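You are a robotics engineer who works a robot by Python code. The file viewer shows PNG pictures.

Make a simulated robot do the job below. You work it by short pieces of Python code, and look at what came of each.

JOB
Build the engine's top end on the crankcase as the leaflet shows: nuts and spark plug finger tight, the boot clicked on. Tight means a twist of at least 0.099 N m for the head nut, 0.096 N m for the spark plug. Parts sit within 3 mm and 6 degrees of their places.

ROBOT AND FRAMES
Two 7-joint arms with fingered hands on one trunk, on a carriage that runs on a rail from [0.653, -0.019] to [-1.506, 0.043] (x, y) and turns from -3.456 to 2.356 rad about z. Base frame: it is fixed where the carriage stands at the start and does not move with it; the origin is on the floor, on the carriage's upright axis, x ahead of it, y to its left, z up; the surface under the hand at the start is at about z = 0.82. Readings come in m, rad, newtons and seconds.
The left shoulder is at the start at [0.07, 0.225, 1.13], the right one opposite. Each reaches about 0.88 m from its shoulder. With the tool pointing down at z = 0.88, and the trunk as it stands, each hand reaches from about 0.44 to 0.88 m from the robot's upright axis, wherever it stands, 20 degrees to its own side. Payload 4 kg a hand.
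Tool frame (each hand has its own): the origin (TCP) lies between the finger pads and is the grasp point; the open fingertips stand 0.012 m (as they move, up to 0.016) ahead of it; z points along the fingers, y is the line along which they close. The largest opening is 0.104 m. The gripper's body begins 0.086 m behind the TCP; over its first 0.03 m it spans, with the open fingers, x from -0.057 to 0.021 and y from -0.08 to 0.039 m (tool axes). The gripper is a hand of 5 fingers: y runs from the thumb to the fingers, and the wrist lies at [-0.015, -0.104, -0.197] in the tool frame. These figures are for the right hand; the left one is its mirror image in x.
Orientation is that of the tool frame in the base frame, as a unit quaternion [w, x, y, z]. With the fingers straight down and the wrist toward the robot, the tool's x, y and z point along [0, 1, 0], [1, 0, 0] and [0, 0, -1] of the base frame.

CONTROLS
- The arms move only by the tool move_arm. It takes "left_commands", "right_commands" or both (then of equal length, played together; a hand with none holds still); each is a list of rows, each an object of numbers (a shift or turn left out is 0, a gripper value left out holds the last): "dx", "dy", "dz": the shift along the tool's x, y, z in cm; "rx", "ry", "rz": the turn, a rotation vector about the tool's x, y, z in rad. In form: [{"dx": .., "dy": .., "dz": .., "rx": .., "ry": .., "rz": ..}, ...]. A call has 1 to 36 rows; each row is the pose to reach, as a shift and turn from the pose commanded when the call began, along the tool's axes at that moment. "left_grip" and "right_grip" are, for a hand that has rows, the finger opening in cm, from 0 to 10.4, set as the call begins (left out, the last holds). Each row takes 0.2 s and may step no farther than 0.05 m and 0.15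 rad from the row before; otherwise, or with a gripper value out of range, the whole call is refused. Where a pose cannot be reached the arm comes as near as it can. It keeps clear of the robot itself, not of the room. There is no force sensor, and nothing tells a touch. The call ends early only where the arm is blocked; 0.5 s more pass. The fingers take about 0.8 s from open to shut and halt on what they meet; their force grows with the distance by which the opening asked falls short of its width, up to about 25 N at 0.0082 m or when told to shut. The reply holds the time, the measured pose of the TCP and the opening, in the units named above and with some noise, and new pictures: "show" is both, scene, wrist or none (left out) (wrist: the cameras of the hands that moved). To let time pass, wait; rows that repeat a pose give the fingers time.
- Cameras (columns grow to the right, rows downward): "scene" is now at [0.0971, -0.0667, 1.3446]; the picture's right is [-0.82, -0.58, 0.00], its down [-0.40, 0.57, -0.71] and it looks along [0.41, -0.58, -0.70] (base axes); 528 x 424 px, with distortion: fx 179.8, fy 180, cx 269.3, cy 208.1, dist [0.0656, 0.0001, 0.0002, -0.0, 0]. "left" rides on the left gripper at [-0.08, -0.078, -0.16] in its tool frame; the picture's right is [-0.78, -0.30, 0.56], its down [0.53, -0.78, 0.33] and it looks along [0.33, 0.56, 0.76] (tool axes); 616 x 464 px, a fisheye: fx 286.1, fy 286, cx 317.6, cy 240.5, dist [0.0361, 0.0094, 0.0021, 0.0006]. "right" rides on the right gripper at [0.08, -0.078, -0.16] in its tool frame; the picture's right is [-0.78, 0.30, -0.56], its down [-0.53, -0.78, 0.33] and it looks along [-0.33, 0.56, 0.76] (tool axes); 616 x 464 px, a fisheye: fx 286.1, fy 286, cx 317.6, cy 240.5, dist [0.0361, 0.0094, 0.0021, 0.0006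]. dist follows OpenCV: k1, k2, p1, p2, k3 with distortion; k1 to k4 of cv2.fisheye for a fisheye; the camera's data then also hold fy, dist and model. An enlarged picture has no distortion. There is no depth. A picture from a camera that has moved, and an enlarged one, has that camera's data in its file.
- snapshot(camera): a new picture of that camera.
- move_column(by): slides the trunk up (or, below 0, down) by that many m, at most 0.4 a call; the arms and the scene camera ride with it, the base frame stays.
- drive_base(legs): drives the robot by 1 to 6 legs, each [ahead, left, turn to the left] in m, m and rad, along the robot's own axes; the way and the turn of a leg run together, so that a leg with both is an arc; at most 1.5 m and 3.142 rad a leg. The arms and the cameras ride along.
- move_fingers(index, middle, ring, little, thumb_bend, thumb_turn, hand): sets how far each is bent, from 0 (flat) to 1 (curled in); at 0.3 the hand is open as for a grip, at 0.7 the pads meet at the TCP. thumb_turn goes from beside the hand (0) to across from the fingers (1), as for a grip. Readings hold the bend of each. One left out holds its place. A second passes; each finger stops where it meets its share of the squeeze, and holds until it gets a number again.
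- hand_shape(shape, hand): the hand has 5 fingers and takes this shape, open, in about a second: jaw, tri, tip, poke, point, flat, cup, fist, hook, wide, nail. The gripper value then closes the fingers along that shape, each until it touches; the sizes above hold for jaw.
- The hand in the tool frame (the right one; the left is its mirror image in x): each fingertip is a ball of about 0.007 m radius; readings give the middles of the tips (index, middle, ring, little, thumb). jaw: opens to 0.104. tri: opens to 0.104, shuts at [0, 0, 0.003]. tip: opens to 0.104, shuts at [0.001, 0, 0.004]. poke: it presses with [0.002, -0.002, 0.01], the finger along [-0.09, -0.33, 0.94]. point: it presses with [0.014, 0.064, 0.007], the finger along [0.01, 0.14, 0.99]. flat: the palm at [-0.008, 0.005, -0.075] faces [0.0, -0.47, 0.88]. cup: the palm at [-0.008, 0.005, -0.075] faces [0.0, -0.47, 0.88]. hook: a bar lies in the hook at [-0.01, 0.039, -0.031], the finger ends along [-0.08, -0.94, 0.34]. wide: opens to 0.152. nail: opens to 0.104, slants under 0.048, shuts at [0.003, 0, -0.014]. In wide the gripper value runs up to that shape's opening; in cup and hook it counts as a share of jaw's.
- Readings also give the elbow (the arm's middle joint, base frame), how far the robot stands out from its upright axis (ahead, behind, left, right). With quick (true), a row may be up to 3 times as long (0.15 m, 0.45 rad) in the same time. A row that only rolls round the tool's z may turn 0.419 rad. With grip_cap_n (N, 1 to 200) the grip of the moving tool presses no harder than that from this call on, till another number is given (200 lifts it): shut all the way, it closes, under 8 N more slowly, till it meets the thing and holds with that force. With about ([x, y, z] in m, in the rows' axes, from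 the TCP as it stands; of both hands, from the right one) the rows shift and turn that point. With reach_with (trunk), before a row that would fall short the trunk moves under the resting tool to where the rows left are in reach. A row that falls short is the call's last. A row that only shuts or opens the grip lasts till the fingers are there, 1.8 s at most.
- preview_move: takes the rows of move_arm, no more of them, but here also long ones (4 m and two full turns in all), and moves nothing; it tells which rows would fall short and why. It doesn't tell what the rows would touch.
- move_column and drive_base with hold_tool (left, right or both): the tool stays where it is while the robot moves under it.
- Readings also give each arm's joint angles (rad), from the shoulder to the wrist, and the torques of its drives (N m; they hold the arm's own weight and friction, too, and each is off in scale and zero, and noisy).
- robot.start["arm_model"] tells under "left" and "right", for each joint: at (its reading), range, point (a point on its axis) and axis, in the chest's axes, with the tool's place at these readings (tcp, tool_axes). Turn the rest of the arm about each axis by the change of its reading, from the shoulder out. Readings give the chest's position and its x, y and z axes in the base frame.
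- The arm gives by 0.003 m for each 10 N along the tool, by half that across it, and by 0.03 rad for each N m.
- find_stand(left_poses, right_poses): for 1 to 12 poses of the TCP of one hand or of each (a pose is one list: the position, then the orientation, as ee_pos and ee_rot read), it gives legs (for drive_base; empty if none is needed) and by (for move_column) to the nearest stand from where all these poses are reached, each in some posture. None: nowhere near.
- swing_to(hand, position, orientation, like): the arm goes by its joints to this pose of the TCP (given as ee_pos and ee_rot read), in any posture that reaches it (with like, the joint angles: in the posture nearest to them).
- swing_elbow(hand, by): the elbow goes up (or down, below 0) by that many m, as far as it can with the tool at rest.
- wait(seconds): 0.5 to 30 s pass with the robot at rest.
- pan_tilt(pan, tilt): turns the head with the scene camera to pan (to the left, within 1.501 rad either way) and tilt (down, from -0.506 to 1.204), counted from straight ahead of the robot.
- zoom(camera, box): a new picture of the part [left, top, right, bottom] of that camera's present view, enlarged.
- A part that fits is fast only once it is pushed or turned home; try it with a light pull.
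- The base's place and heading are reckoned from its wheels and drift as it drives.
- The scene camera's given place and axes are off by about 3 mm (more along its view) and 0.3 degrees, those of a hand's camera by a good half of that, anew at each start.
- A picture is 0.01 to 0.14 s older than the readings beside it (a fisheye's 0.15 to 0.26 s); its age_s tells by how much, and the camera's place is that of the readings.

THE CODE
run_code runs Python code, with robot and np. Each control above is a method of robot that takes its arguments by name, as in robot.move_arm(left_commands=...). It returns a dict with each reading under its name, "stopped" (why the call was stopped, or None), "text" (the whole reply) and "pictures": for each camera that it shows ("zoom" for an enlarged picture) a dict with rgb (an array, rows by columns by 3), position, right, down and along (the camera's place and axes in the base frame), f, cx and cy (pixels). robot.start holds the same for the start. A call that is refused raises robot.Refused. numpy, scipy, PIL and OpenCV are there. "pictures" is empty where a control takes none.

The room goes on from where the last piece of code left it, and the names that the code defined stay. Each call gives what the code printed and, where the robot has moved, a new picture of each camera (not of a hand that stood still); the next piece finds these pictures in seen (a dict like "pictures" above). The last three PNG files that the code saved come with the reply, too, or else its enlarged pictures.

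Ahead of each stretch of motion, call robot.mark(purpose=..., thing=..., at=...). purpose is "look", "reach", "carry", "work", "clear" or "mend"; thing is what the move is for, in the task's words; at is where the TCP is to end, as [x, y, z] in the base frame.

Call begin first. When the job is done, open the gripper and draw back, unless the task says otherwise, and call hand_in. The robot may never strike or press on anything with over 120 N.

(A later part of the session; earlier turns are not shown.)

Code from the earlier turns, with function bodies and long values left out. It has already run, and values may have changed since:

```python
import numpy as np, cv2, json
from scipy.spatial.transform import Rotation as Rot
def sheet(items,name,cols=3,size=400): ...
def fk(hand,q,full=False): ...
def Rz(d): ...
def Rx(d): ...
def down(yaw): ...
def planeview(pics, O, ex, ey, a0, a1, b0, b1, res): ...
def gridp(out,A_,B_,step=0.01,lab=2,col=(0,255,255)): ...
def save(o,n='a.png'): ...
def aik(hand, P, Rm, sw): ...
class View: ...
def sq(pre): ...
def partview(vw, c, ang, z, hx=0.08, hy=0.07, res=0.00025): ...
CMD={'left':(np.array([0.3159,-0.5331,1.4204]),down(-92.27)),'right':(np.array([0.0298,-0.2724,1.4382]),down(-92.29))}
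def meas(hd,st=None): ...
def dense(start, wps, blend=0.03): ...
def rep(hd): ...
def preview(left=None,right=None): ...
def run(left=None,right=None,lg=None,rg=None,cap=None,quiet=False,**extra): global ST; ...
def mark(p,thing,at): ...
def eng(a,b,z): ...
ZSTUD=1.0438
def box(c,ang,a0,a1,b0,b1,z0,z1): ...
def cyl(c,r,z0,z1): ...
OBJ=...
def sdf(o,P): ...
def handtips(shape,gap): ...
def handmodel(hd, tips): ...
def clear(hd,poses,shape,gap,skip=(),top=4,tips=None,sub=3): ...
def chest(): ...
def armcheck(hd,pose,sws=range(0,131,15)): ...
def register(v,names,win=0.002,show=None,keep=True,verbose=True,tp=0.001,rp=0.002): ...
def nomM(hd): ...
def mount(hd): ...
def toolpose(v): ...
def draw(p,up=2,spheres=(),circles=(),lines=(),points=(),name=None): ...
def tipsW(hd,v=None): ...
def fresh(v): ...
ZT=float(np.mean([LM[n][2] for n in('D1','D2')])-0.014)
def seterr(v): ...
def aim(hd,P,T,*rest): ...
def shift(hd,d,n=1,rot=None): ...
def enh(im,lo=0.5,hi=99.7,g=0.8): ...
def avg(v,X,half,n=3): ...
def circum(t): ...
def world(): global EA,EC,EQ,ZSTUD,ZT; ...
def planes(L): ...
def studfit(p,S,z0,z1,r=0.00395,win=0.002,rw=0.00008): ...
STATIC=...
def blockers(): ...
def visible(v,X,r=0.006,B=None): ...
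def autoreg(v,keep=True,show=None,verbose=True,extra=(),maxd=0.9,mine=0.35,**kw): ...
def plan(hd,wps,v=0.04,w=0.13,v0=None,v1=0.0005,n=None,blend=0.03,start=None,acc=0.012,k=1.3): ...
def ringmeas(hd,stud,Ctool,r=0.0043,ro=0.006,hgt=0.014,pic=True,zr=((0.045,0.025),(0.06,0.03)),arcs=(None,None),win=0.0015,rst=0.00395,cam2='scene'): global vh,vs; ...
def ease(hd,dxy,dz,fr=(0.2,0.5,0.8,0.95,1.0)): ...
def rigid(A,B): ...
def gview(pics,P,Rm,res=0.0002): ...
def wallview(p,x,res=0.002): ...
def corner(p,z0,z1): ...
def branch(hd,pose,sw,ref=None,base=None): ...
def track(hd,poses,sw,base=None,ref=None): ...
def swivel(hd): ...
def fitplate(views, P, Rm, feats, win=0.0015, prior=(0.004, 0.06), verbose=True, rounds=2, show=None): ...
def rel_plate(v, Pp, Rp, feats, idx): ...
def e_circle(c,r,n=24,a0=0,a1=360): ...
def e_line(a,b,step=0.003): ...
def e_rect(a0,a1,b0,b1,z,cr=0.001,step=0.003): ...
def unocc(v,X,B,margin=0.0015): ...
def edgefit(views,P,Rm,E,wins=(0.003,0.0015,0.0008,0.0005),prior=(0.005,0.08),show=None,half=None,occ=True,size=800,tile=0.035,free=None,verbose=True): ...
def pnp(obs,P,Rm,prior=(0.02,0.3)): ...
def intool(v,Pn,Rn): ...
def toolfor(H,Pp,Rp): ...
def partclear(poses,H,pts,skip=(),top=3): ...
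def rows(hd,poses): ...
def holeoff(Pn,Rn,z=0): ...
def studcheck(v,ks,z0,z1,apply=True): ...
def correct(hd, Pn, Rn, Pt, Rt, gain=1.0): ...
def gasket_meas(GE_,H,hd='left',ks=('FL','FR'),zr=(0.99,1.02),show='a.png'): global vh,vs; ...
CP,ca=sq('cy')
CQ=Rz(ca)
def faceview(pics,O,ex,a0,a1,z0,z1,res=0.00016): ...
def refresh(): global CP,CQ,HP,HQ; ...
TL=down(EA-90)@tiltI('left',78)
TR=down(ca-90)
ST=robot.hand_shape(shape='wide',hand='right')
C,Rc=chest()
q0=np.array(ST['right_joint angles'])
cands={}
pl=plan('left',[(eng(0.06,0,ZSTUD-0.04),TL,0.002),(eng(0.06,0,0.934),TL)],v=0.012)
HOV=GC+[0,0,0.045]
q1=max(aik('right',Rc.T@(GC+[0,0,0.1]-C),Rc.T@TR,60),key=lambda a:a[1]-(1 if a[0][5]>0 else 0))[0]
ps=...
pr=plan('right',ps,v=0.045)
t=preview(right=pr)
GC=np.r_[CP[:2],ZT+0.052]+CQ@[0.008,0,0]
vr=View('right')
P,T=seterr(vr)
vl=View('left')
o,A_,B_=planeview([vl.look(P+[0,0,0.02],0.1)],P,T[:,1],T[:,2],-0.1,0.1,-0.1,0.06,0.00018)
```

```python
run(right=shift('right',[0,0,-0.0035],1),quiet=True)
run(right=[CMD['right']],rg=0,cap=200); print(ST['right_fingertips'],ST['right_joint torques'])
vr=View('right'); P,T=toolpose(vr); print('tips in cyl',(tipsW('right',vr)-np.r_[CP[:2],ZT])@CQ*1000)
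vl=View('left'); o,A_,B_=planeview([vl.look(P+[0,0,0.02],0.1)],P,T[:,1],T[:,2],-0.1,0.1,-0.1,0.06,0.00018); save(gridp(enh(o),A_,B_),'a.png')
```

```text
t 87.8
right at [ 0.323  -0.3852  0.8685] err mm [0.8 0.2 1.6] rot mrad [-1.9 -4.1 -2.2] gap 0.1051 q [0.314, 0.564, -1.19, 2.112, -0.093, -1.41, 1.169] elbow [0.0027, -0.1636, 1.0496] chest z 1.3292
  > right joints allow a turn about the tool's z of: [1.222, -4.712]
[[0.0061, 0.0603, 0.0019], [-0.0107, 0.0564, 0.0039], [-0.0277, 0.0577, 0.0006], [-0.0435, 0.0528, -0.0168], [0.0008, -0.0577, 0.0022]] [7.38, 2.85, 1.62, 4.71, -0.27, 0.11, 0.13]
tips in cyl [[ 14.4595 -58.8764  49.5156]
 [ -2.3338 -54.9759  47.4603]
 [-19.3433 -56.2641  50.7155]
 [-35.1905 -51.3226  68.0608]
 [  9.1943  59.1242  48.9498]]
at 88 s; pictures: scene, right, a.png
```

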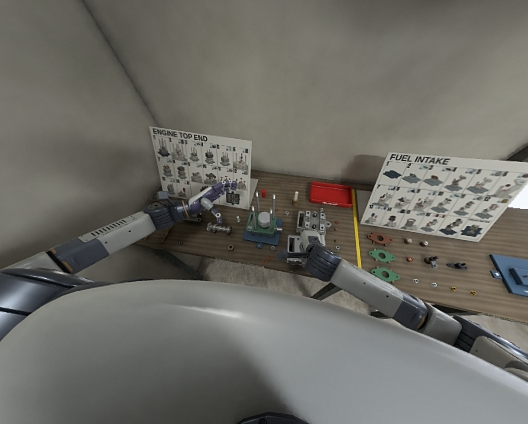

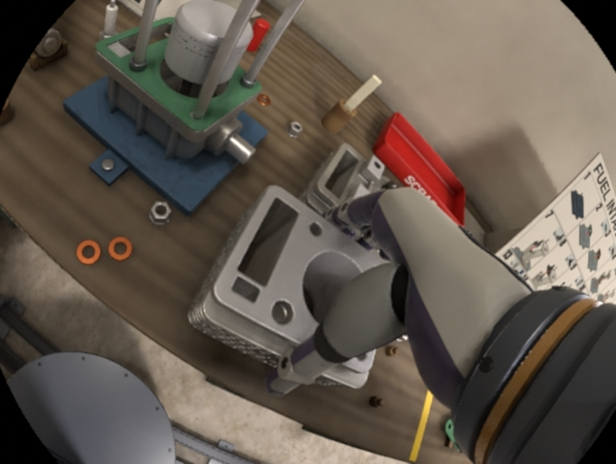

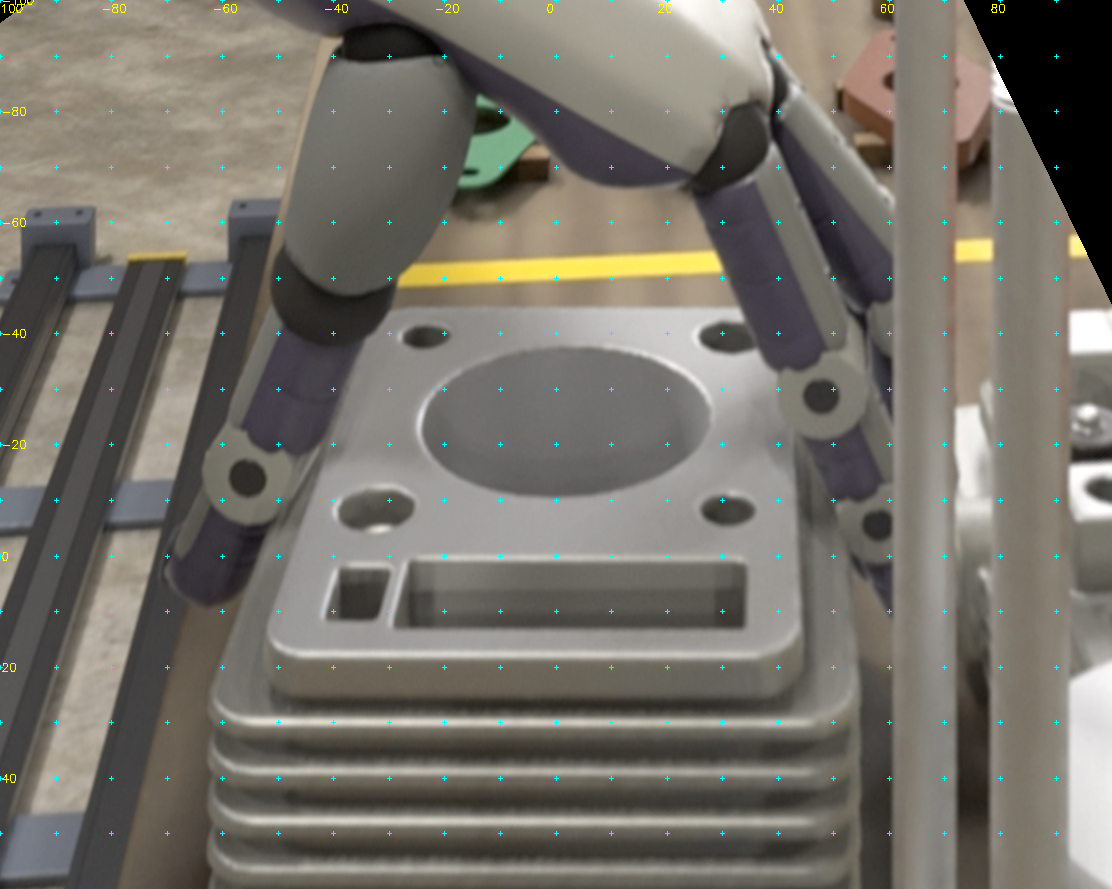

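```python
CE=sum([e_circle((a,b,0.07),r,20) for (a,b),r in(((.03,.03),.0066),((.03,-.03),.0047),((-.03,-.03),.0066),((-.03,.03),.0047))],[])+e_circle((0,0,0.07),0.0263,48)+e_rect(0.0448,0.0635,-0.0337,0.0222,0.07,0.002)+e_rect(0.0468,0.0617,0.0243,0.0333,0.07,0.0015)
for n in('cyFL','cyBL','cyBR','cyFR'): STATIC.remove(n)
autoreg(vr,win=0.003,keep=False); Pn,Rn=edgefit([vr],np.r_[CP[:2],ZT],CQ,CE,show='b.png',prior=(0.004,0.03)); HC0=intool(vr,Pn,Rn)
mark('carry','cylinder',eng(0.008,0,ZSTUD-0.04))
P0,T0=CMD['right']; del OBJ['cylinder']
run(right=plan('right',[(P0+[0,0,0.015],T0)],v=0.005,v0=0.002)); print(ST['right_fingertips'],ST['right_joint torques'])
vr=View('right'); autoreg(vr,win=0.004,keep=False); P,T=seterr(vr)
Pn,Rn=edgefit([vr],P+T@HC0[0],T@HC0[1],CE,show='a.png',wins=(0.004,0.002,0.001,0.0005)); HC=intool(vr,Pn,Rn); print(Pn)
vl=View('left'); vl.look(P,0.1,'c.png');
```

```text
right reg [-0.58 -2.51 -0.64 -0.47 -0.    0.23] {'W1': 0.05, 'W2': 0.06, 'scF': 0.16, 'hdBL': 0.05, 'N1': 0.03, 'N2': 0.08}
edges [('right', 119, 0.061)]
part in tool [-8.63  0.49 51.62] tilt deg [0.08 0.79] yaw 4.44
t 89.2
right at [ 0.3233 -0.3844  0.8824] err mm [1.1 1.  0.5] rot mrad [ 0.1 -2.  -2.2] gap 0.0981 q [0.335, 0.571, -1.194, 2.147, -0.072, -1.445, 1.171] elbow [-0.0013, -0.1714, 1.0514] chest z 1.3301
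  > right joints allow a turn about the tool's z of: [1.222, -4.712]
[[0.0056, 0.0555, 0.0042], [-0.0107, 0.0563, 0.0047], [-0.0284, 0.0558, 0.0014], [-0.0435, 0.0528, -0.0168], [0.0009, -0.056, 0.0034]] [10.3, 2.31, 3.27, 6.8, -0.71, 0.0, -0.06]
right reg [ 0.2  -1.23 -1.52 -0.25 -0.26  0.37] {'W1': 0.03, 'W2': 0.06, 'scF': 0.12, 'hdBL': 0.07, 'N1': 0.03, 'N2': 0.09}
right true [ 0.3231 -0.3859  0.8815] err mm [ 0.84 -0.53 -0.36] rot [-0.  -3.7 -0.8]
edges [('right', 97, 0.108)]
part in tool [ 3.4  11.4  58.87] tilt deg [-8.13  8.48] yaw 6.93
[ 0.3275 -0.3971  0.8227]
at 89 s; pictures: scene, right, b.png, a.png, c.png
```

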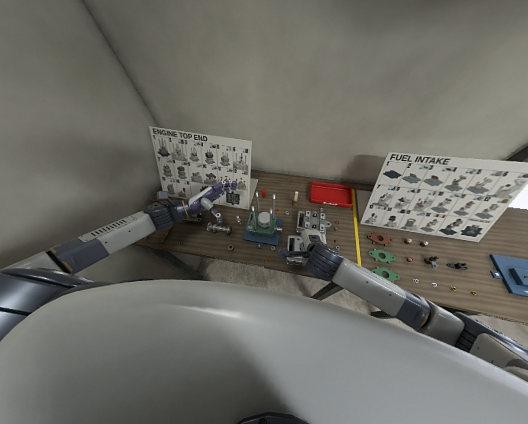

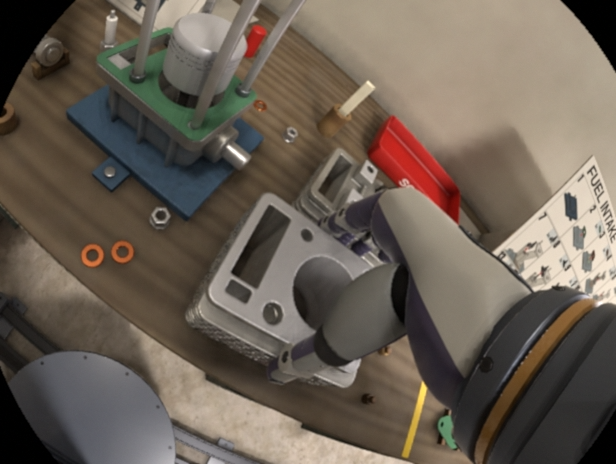

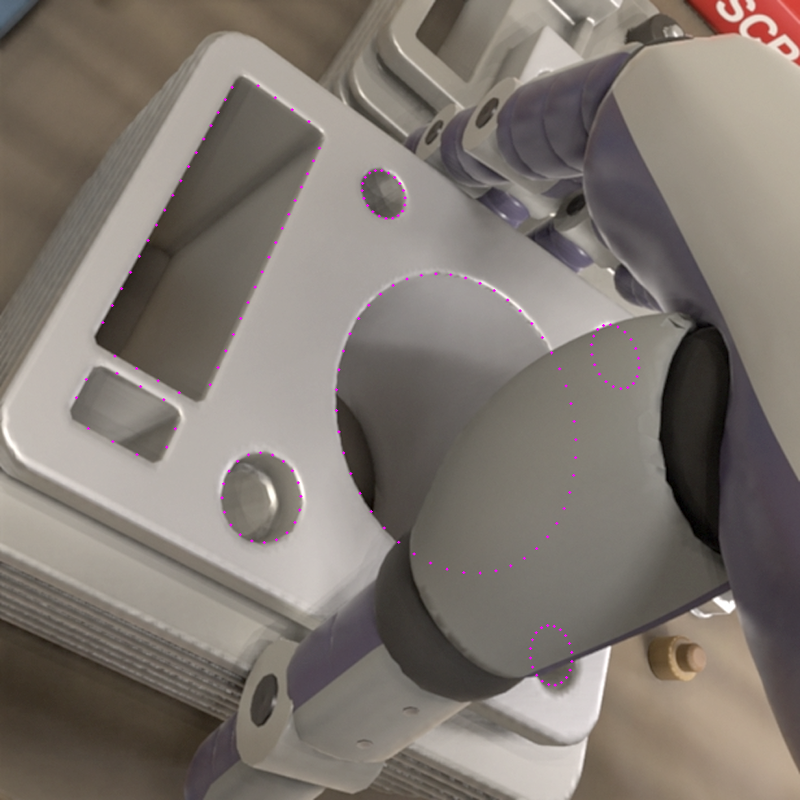

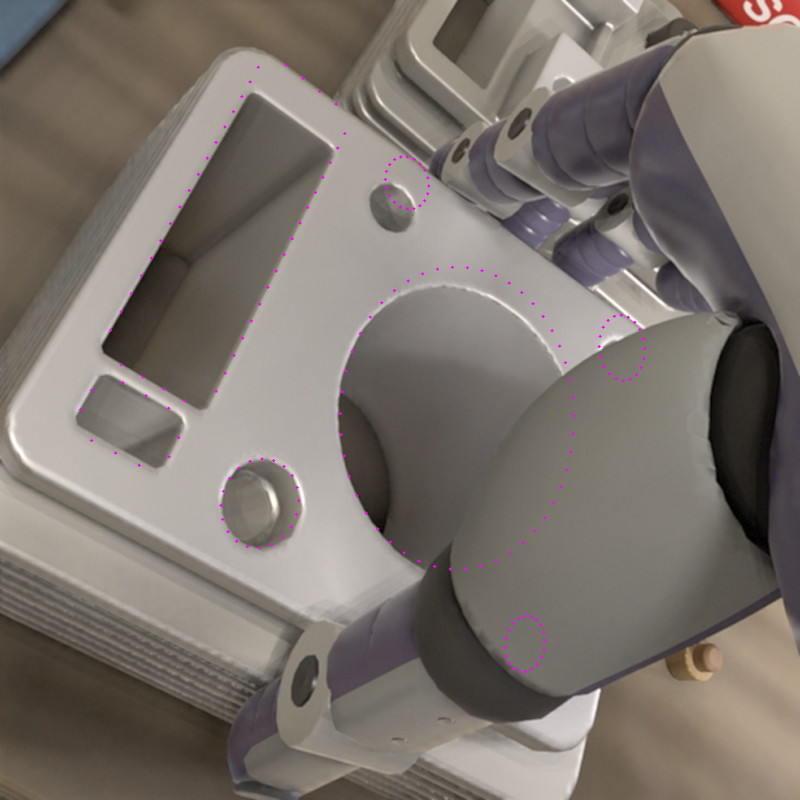

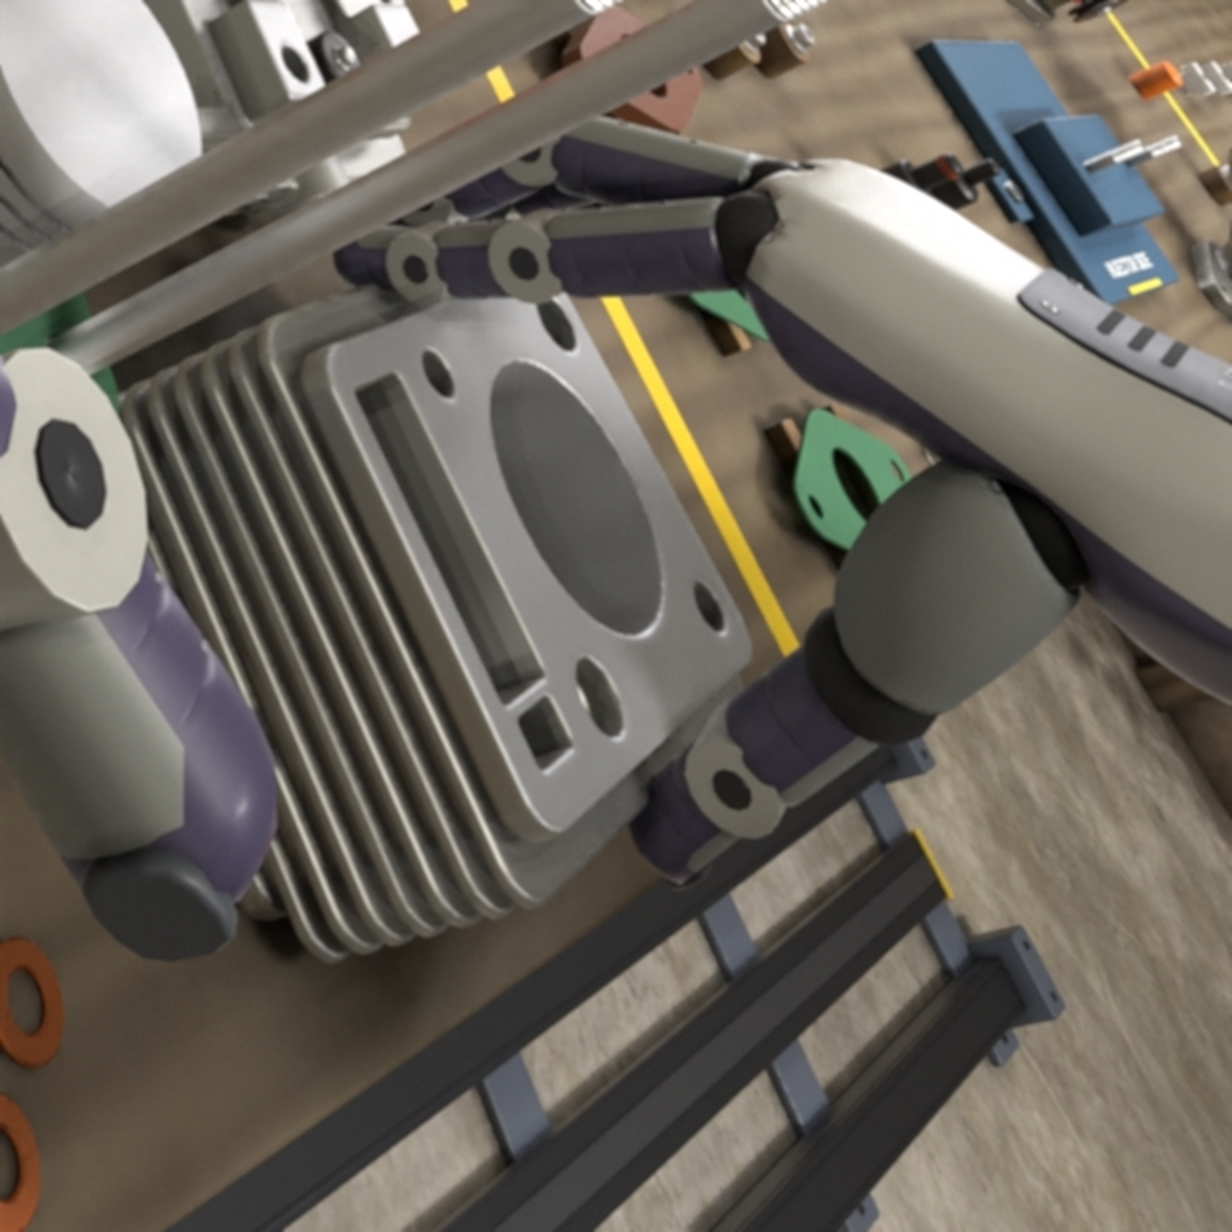

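```python
autoreg(vl,win=0.003,keep=False,mine=0.3)
Pn,Rn=edgefit([vr,vl],np.r_[CP[:2],ZT+0.001],CQ,CE,show='a.png',wins=(0.002,0.001,0.0005),prior=(0.004,0.03)); HC=intool(vr,Pn,Rn); print(Pn,ZT)
print('tips in cyl',(tipsW('right',vr)-Pn)@Rn*1000); print(ST['text'])
def jac(hd,q=None):
    q=np.array(ST[hd+'_joint angles']) if q is None else q; P,T,pts,axs=fk(hd,q,True); return np.cross(axs,P-pts)
print(jac('right')[:,2])
```

```text
left reg [ 0.21 -0.41 -0.44 -1.44  0.51  3.09] {'W2': 0.02, 'W4': 0.95, 'scF': 0.28, 'hdFL': 0.14, 'hdBR': 0.06, 'hdP': 0.14, 'N2': 0.08, 'N3': 0.42, 'N4': 0.66}
edges [('right', 124, 0.1), ('left', 176, 0.068)]
part in tool [-8.02 -0.89 62.07] tilt deg [-0.06  0.02] yaw 3.26
[ 0.3152 -0.3856  0.8194] 0.8190729157710206
tips in cyl [[ 14.2843 -56.2023  57.8976]
 [ -2.001  -57.2382  57.3538]
 [-19.7151 -56.9955  60.6064]
 [-34.9057 -54.2191  78.7665]
 [  7.9677  55.2177  58.7088]]
t: 89.2
left_ee_pos: [0.5999, -0.4657, 1.0055]
left_ee_rot: [-0.009, 0.777, -0.01, -0.629]
left_finger_gap: 0.152
left_shape: wide
left_bend: [0.14, 0.16, 0.13, 0.0, 0.0, 1.0]
left_fingertips: [[-0.0057, 0.0809, -0.0146], [0.0108, 0.0832, -0.0131], [0.0282, 0.0827, -0.017], [0.0457, 0.0778, -0.0378], [0.0, -0.083, -0.0155]]
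left_joint angles: [-0.148, 1.065, -0.403, 1.798, 2.808, -0.501, -0.586]
left_joint torques: [4.93, 14.68, 5.54, 4.9, 0.6, -0.91, -0.17]
left_elbow: [0.9146, -0.0941, 1.1578]
right_ee_pos: [0.3233, -0.3844, 0.8824]
right_ee_rot: [0.0, 0.999, 0.035, 0.001]
right_finger_gap: 0.0981
right_shape: wide
right_bend: [0.31, 0.33, 0.33, 0.36, 0.3, 0.97]
right_fingertips: [[0.0056, 0.0555, 0.0042], [-0.0107, 0.0563, 0.0047], [-0.0284, 0.0558, 0.0014], [-0.0435, 0.0528, -0.0168], [0.0009, -0.056, 0.0034]]
right_joint angles: [0.335, 0.571, -1.194, 2.147, -0.072, -1.445, 1.171]
right_joint torques: [10.3, 2.31, 3.27, 6.8, -0.71, 0.0, -0.06]
right_elbow: [-0.0013, -0.1714, 1.0514]
right joints allow a turn about the tool's z of: [1.222, -4.712]
trunk travel left (down, up): [-0.825, 0.115]
robot x, y, heading: [0.4019, -0.0138, -1.613]
stands out: [0.542, 0.228, 0.596, 2.128]
chest position: [0.3993, -0.0124, 1.3301]
chest axes: [[-0.0397, -0.9992, -0.0007], [0.9992, -0.0397, -0.0002], [0.0001, -0.0007, 1.0]]
head pan, tilt: [0.201, 1.002]
[ 0.3064 -0.1539  0.2106  0.3316 -0.0897  0.0526  0.0092]
at 89 s; pictures: a.png
```

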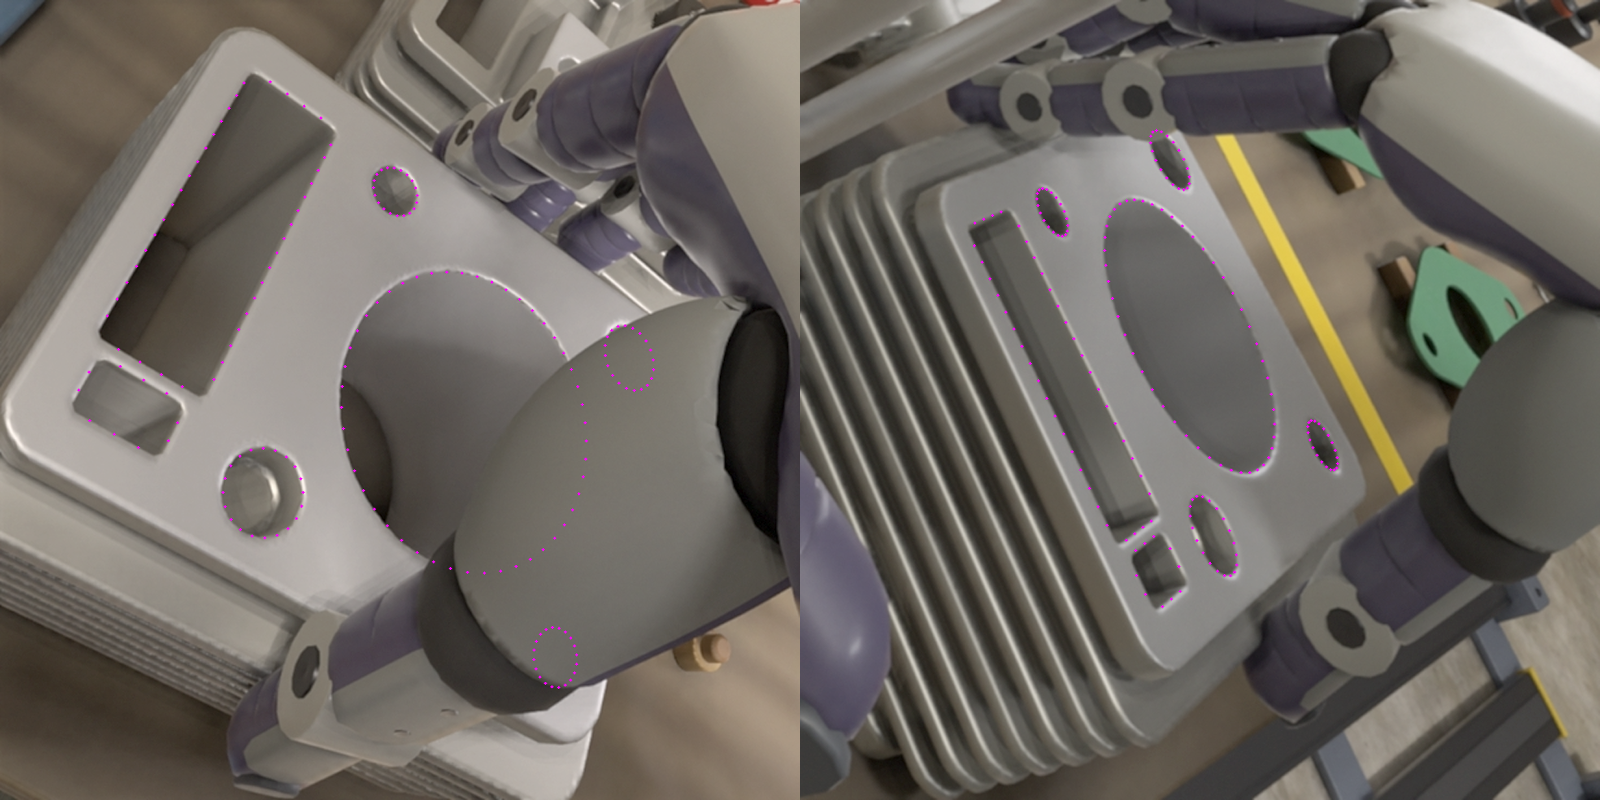

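```python
P0,T0=CMD['right']
run(right=plan('right',[(P0+[0,0,0.005],T0)],v=0.002,v0=0.0015)); print(ST['right_fingertips'],ST['right_joint torques'])
def cylmeas(Pg,Rg,wins=(0.003,0.0015,0.0008,0.0005),show='a.png'):
    global vr,vl
    vr=View('right'); autoreg(vr,win=0.004,keep=False,verbose=False); P,T=seterr(vr)
    vl=View('left'); autoreg(vl,win=0.003,keep=False,mine=0.3,verbose=False)
    Pn,Rn=edgefit([vr,vl],Pg,Rg,CE,show=show,wins=wins,prior=(0.004,0.03)); H=intool(vr,Pn,Rn); print(Pn,'tips in cyl',np.round((tipsW('right',vr)-Pn)@Rn*1000,1).tolist()); return Pn,Rn,H
Pn,Rn,HC=cylmeas(Pn+[0,0,0.002],Rn)
```

```text
t 90.2
right at [ 0.3241 -0.3871  0.8912] err mm [ 1.9 -1.7  4.3] rot mrad [-7.8 -6.3 -0.2] gap 0.0947 q [0.342, 0.571, -1.189, 2.169, -0.066, -1.466, 1.164] elbow [0.0, -0.1717, 1.0519] chest z 1.3297
  > right joints allow a turn about the tool's z of: [1.222, -4.712]
[[0.0065, 0.0486, 0.0066], [-0.0111, 0.0502, 0.0043], [-0.0277, 0.0493, 0.0013], [-0.0426, 0.0486, -0.0159], [-0.0012, -0.0475, 0.0049]] [8.01, 3.39, 1.87, 3.67, -0.33, 0.02, 0.03]
right true [ 0.3233 -0.3853  0.8918] err mm [1.05 0.1  4.89] rot [-7.3 -5.1 -0.1]
edges [('right', 120, 0.104), ('left', 177, 0.08)]
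part in tool [-8.94 -0.67 72.28] tilt deg [-0.02  0.01] yaw 3.19
[ 0.3147 -0.3858  0.8194] tips in cyl [[16.0, -48.5, 66.1], [-1.6, -50.4, 68.4], [-18.2, -49.8, 71.3], [-33.2, -49.2, 88.4], [6.7, 47.4, 67.1]]
at 90 s; pictures: scene, right, a.png
```

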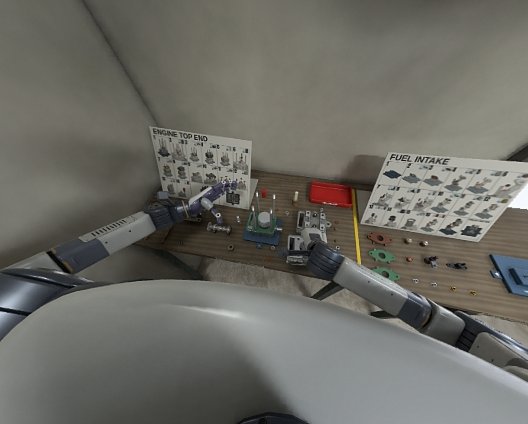

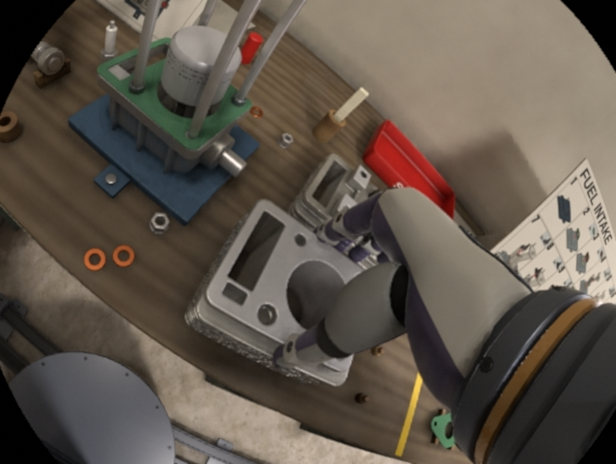

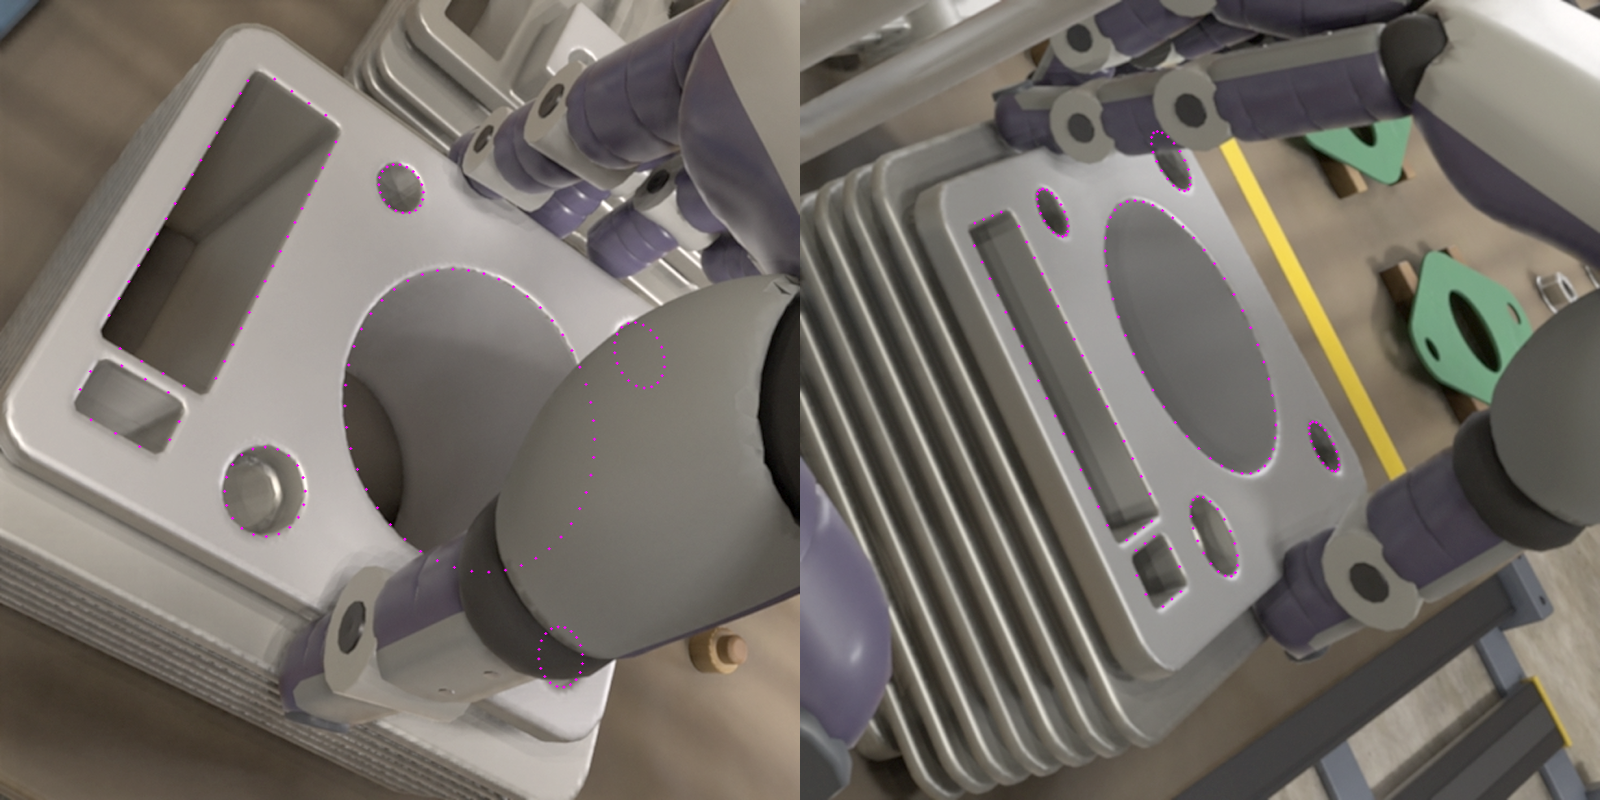

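```python
CP2,CQ2=Pn.copy(),Rz(3.2); CP2[2]=ZT
OBJ['cylinder']=box(CP2,3.2,-0.05,0.069,-0.05,0.05,ZT,ZT+0.061); OBJ['cyltop']=box(CP2,3.2,-0.042,0.07,-0.042,0.042,ZT,ZT+0.07)
TR=down(3.2)@Rx(-2); print(TR)
GC=CP2+CQ2@[0.0095,0.004,0.053]
P0,T0=CMD['right']
pr=plan('right',[(P0+[0,0,0.03],T0,0.015),(GC+[0,0,0.05],TR,0.015),(GC-[0.001,-0.0003,0.0017],TR)],v=0.025,w=0.14)
print(len(pr),clear('right',pr[3:],'wide',0.138),preview(right=pr))
```

```text
[[-0.0558  0.9978  0.0348]
 [ 0.9984  0.0558  0.0019]
 [ 0.      0.0349 -0.9994]]
17 [(2.0, 'cyltop', 'f0'), (6.9, 'cylinder', 'thumb'), (39.4, 'crank', 'f3'), (40.1, 'case', 'f2')] every row is in reach
right fingertips at the last pose, as now bent (base frame): [[0.373, -0.372, 0.867], [0.374, -0.389, 0.868], [0.374, -0.405, 0.872], [0.374, -0.421, 0.889], [0.277, -0.384, 0.865]]
at 90 s; pictures: scene
```

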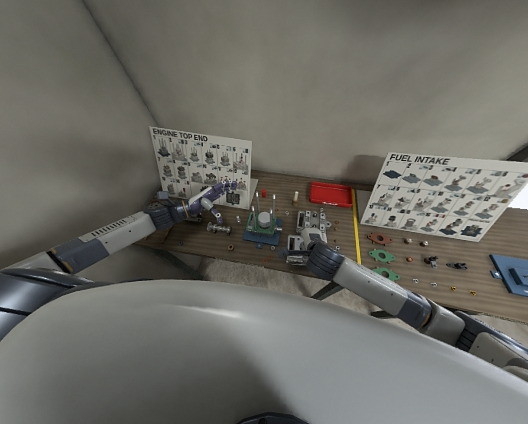

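```python
mark('mend','cylinder',GC)
run(right=[CMD['right']]+pr,rg=13.8); print(ST['right_fingertips'],ST['right_joint torques']); TQ0=np.array(ST['right_joint torques'])
Pn,Rn,HC=cylmeas(CP2,CQ2,show='b.png')
vs=View('scene'); autoreg(vs,keep=False,verbose=False); P,T=toolpose(vr)
a=vs.look(P+[0,0,0.02],0.1); b=vr.look(P+T@[0,0.06,-0.01],0.05); c=vl.look(P+T@[0,0.06,-0.01],0.06); sheet([enh(x['rgb']) for x in(a,b,c)],'a.png',3,600)
```

```text
t 95.2
right at [ 0.324  -0.38    0.8734] err mm [1.1 1.  3. ] rot mrad [ 1.8  1.  -0.6] gap 0.139 q [0.864, 0.768, -1.536, 1.873, 1.386, -0.735, -0.731] elbow [-0.0587, -0.2611, 1.1606] chest z 1.3295
  > right joints allow a turn about the tool's z of: [2.793, -3.316]
[[0.0063, 0.0764, -0.0092], [-0.011, 0.0754, -0.0067], [-0.028, 0.0769, -0.0109], [-0.0439, 0.0714, -0.0318], [-0.0005, -0.0772, -0.0088]] [13.01, 3.54, 4.56, 3.62, 0.45, 0.61, 0.01]
right true [ 0.3244 -0.3786  0.8739] err mm [1.5  2.34 3.52] rot [-0.4  2.7  0.4]
edges [('right', 118, 0.062), ('left', 18, 0.091)]
part in tool [ -6.58 -12.1   53.9 ] tilt deg [0.21 0.16] yaw 3.02
[ 0.3145 -0.3858  0.8196] tips in cyl [[86.1, 13.0, 66.3], [85.3, -4.3, 63.7], [86.7, -21.3, 67.9], [80.5, -37.2, 88.6], [-67.3, 5.7, 60.3]]
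at 95 s; pictures: scene, right, b.png, a.png
```

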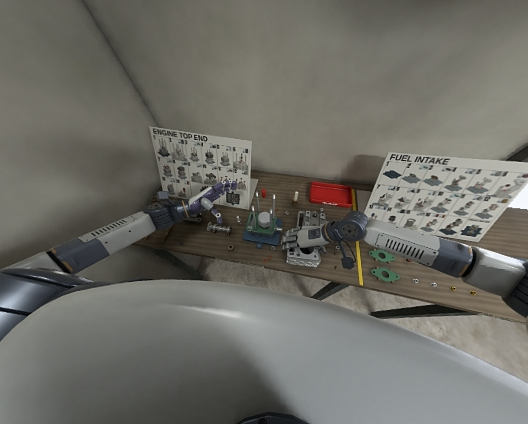

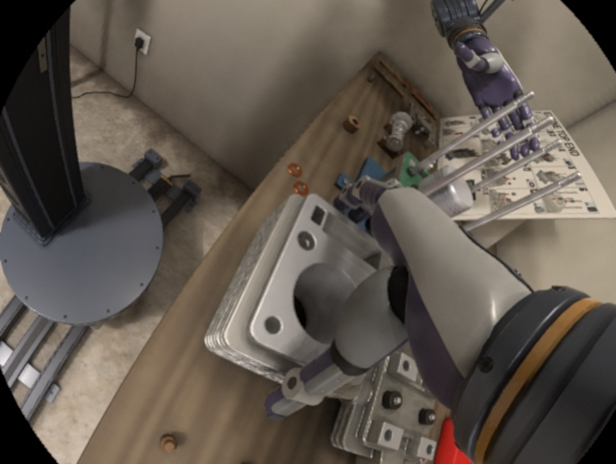

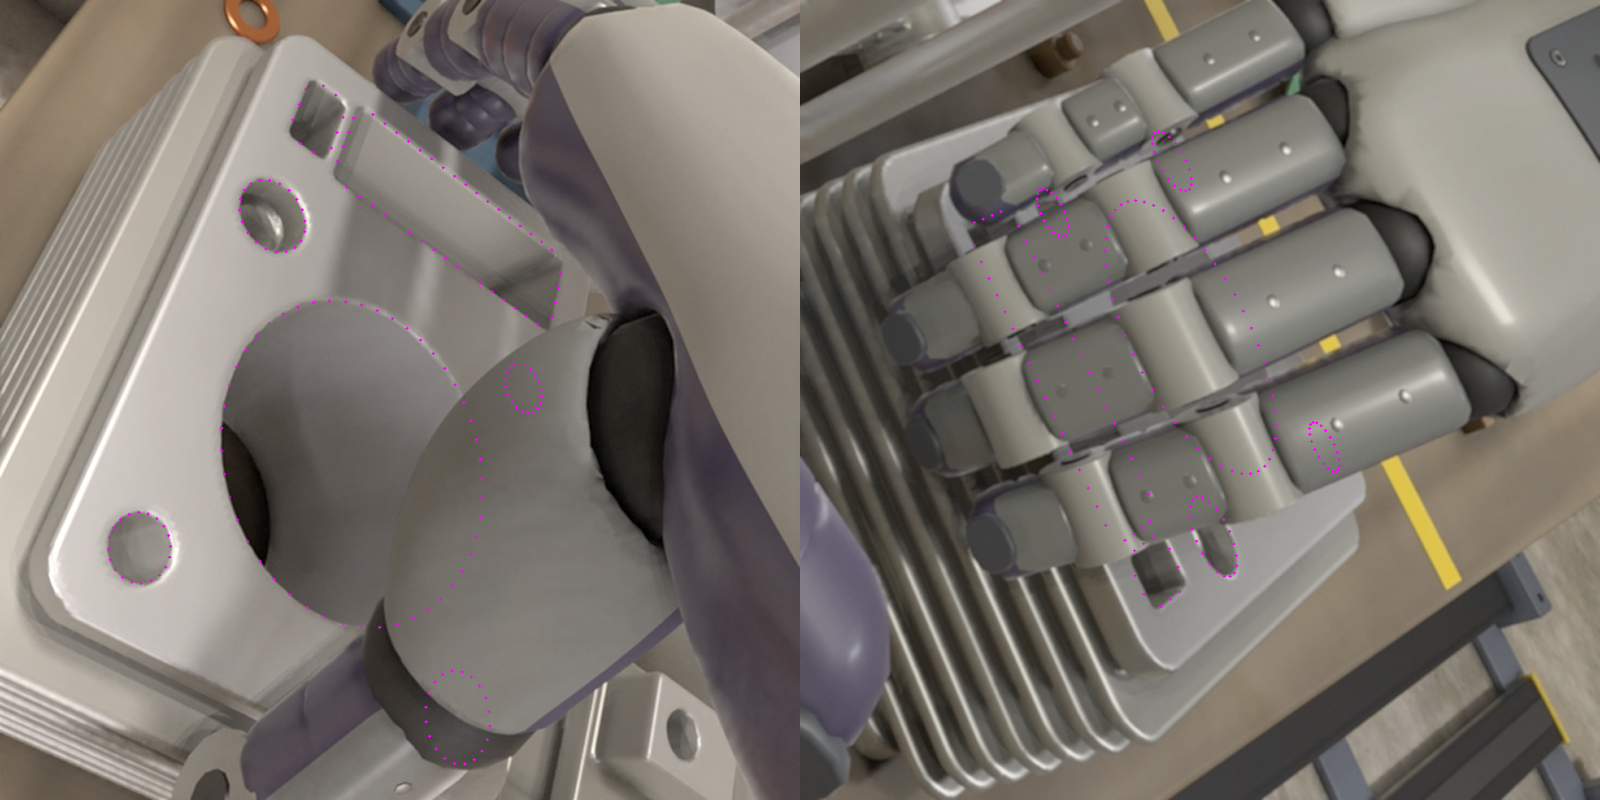

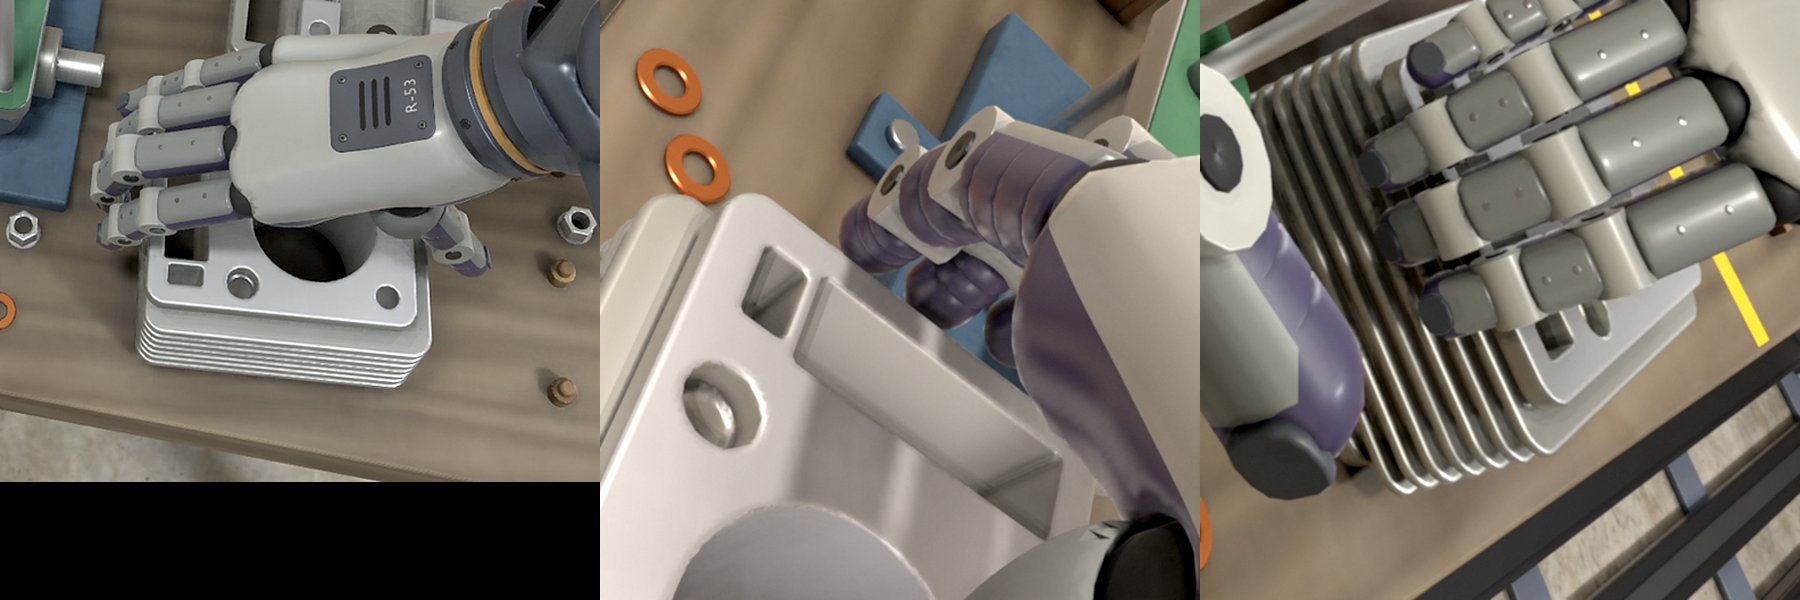

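```python
run(right=shift('right',[0,-0.001,-0.003],1),quiet=True)
run(right=[CMD['right']],rg=0,cap=200); print(ST['right_fingertips'],ST['right_bend'],ST['right_joint torques'])
def cylmeas(Pg,Rg,wins=(0.003,0.0015,0.0008,0.0005),show='a.png',E=None,use_left=False):
    global vr,vl,vs
    vr=View('right'); autoreg(vr,win=0.004,keep=False,verbose=False); P,T=seterr(vr)
    vs=View('scene'); autoreg(vs,keep=False,verbose=False); vv=[vr,vs]
    if use_left: vl=View('left'); autoreg(vl,win=0.003,keep=False,mine=0.3,verbose=False); vv.append(vl)
    Pn,Rn=edgefit(vv,Pg,Rg,E or CE,show=show,wins=wins,prior=(0.004,0.03),size=1600//len(vv)); H=intool(vr,Pn,Rn); print(Pn,'tips in part',np.round((tipsW('right',vr)-Pn)@Rn*1000,1).tolist()); return Pn,Rn,H
Pn,Rn,HC=cylmeas(CP2,CQ2)
```

```text
t 97.6
right at [ 0.3256 -0.3801  0.8696] err mm [2.7 1.9 2.2] rot mrad [-0.8 -7.6  2.1] gap 0.1181 q [0.857, 0.766, -1.534, 1.862, 1.398, -0.724, -0.754] elbow [-0.0554, -0.2603, 1.1597] chest z 1.3295
  > right joints allow a turn about the tool's z of: [2.793, -3.316]
[[0.0066, 0.0693, -0.0021], [-0.011, 0.0651, 0.0021], [-0.0264, 0.0661, -0.0027], [-0.0431, 0.0608, -0.0221], [-0.0004, -0.0662, -0.0019]] [0.24, 0.27, 0.26, 0.25, 0.08, 0.98] [12.62, 5.31, 3.29, 2.51, -0.01, -0.47, 0.25]
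right true [ 0.3258 -0.3797  0.8706] err mm [2.91 2.25 3.25] rot [-2.2 -4.6  1.2]
edges [('right', 106, 0.064), ('scene', 79, 0.11)]
part in tool [ -5.04 -13.41  50.7 ] tilt deg [ 0.09 -0.04] yaw 3.08
[ 0.3148 -0.3855  0.8194] tips in part [[80.4, 12.1, 56.1], [76.5, -5.5, 51.8], [77.3, -20.9, 56.7], [71.3, -37.6, 75.9], [-54.9, 4.6, 50.4]]
at 98 s; pictures: scene, right, a.png
```

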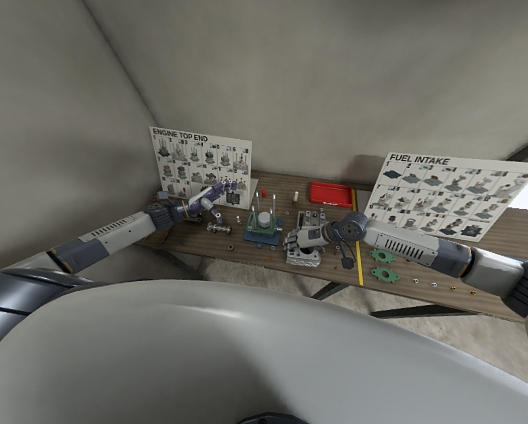

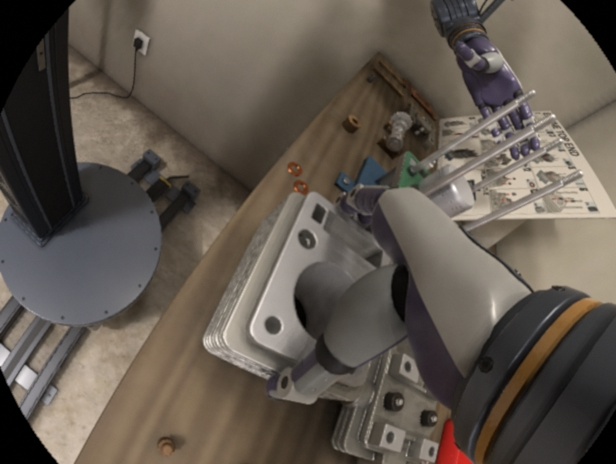

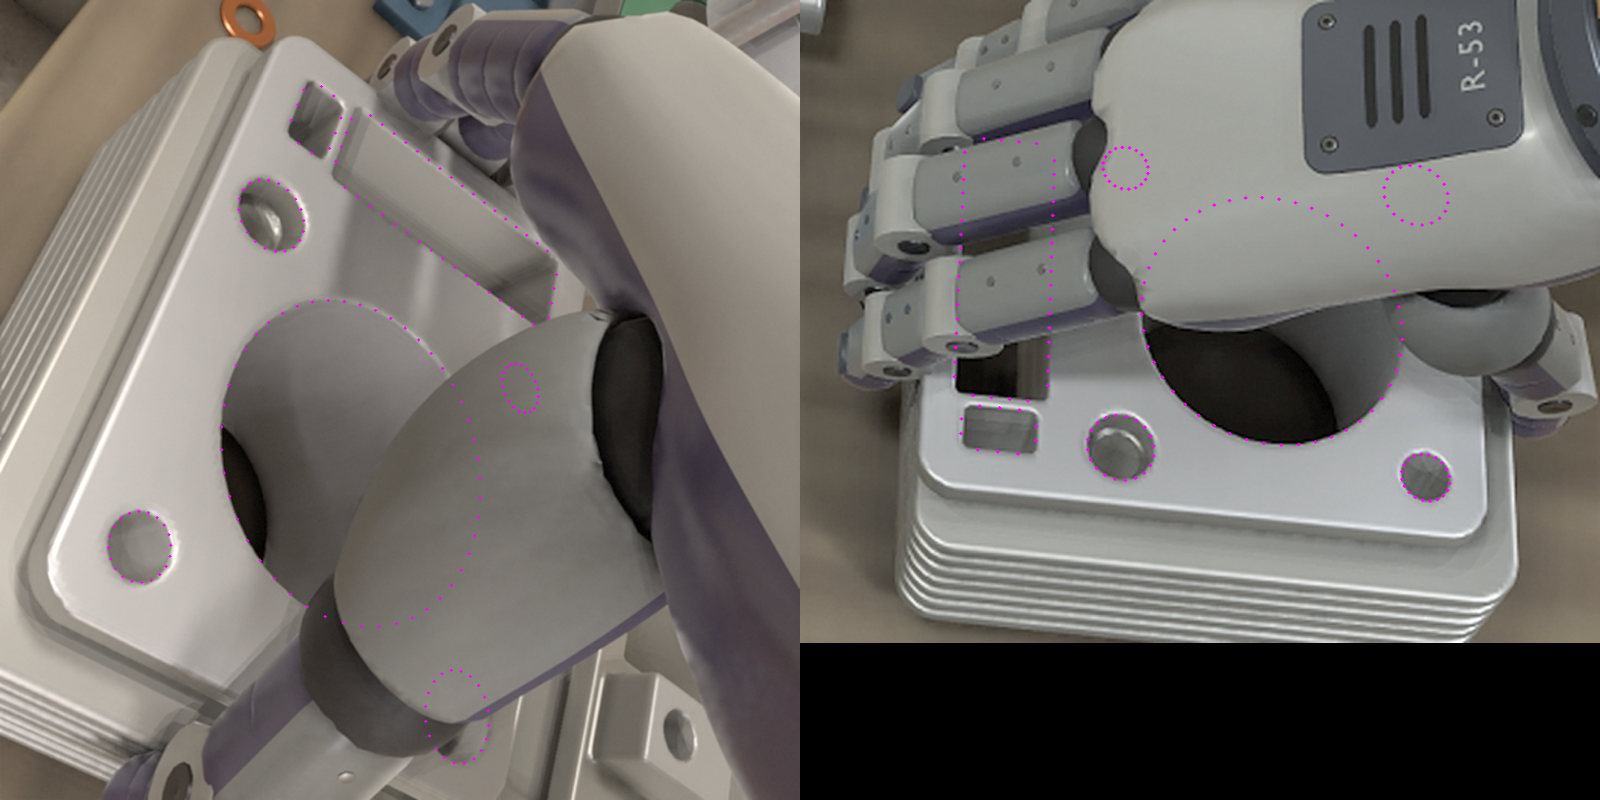

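```python
import inspect
P0c,R0c=Pn.copy(),Rn.copy()
P,T=CMD['right']
mark('carry','cylinder',P+[0,0,0.012])
run(right=[(P+[0,0,z],T) for z in (0.002,0.007,0.012)])
print(ST['right_joint torques'],ST['right_fingertips'])
del OBJ['cylinder'],OBJ['cyltop']
Pn,Rn,H1=cylmeas(P0c+[0,0,0.010],R0c,wins=(0.006,0.003,0.0015,0.0008,0.0005))
print(Pn-P0c,np.degrees(Rot.from_matrix(Rn@R0c.T).as_rotvec()),H1[0]*1000)
```

```text
t 98.7
right at [ 0.3246 -0.3817  0.8764] err mm [ 1.7  0.3 -3. ] rot mrad [ 3.2  2.4 -0.6] gap 0.1151 q [0.869, 0.771, -1.529, 1.881, 1.389, -0.744, -0.723] elbow [-0.0582, -0.261, 1.1637] chest z 1.3298
  > right joints allow a turn about the tool's z of: [2.793, -3.316]
[18.29, 2.1, 7.4, 6.44, 0.77, 1.2, 0.26] [[0.0059, 0.0683, -0.0033], [-0.011, 0.0651, 0.0021], [-0.0285, 0.0647, -0.0023], [-0.0428, 0.0582, -0.0201], [0.0011, -0.0657, -0.0008]]
right true [ 0.3236 -0.3802  0.877 ] err mm [ 0.68  1.82 -2.35] rot [ 2.7  2.4 -1.7]
edges [('right', 116, 0.078), ('scene', 84, 0.186)]
part in tool [ -4.97 -13.86  54.33] tilt deg [ 1.35 -0.  ] yaw 2.14
[ 0.3118 -0.3856  0.8223] tips in part [[78.6, 12.1, 62.2], [76.0, -4.8, 56.6], [75.6, -22.4, 60.9], [68.4, -36.8, 78.3], [-54.9, 5.1, 52.1]]
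[-0.0029 -0.0001  0.0028] [-0.0435  1.2536 -0.9406] [ -4.9689 -13.8573  54.3266]
at 99 s; pictures: scene, right, a.png
```

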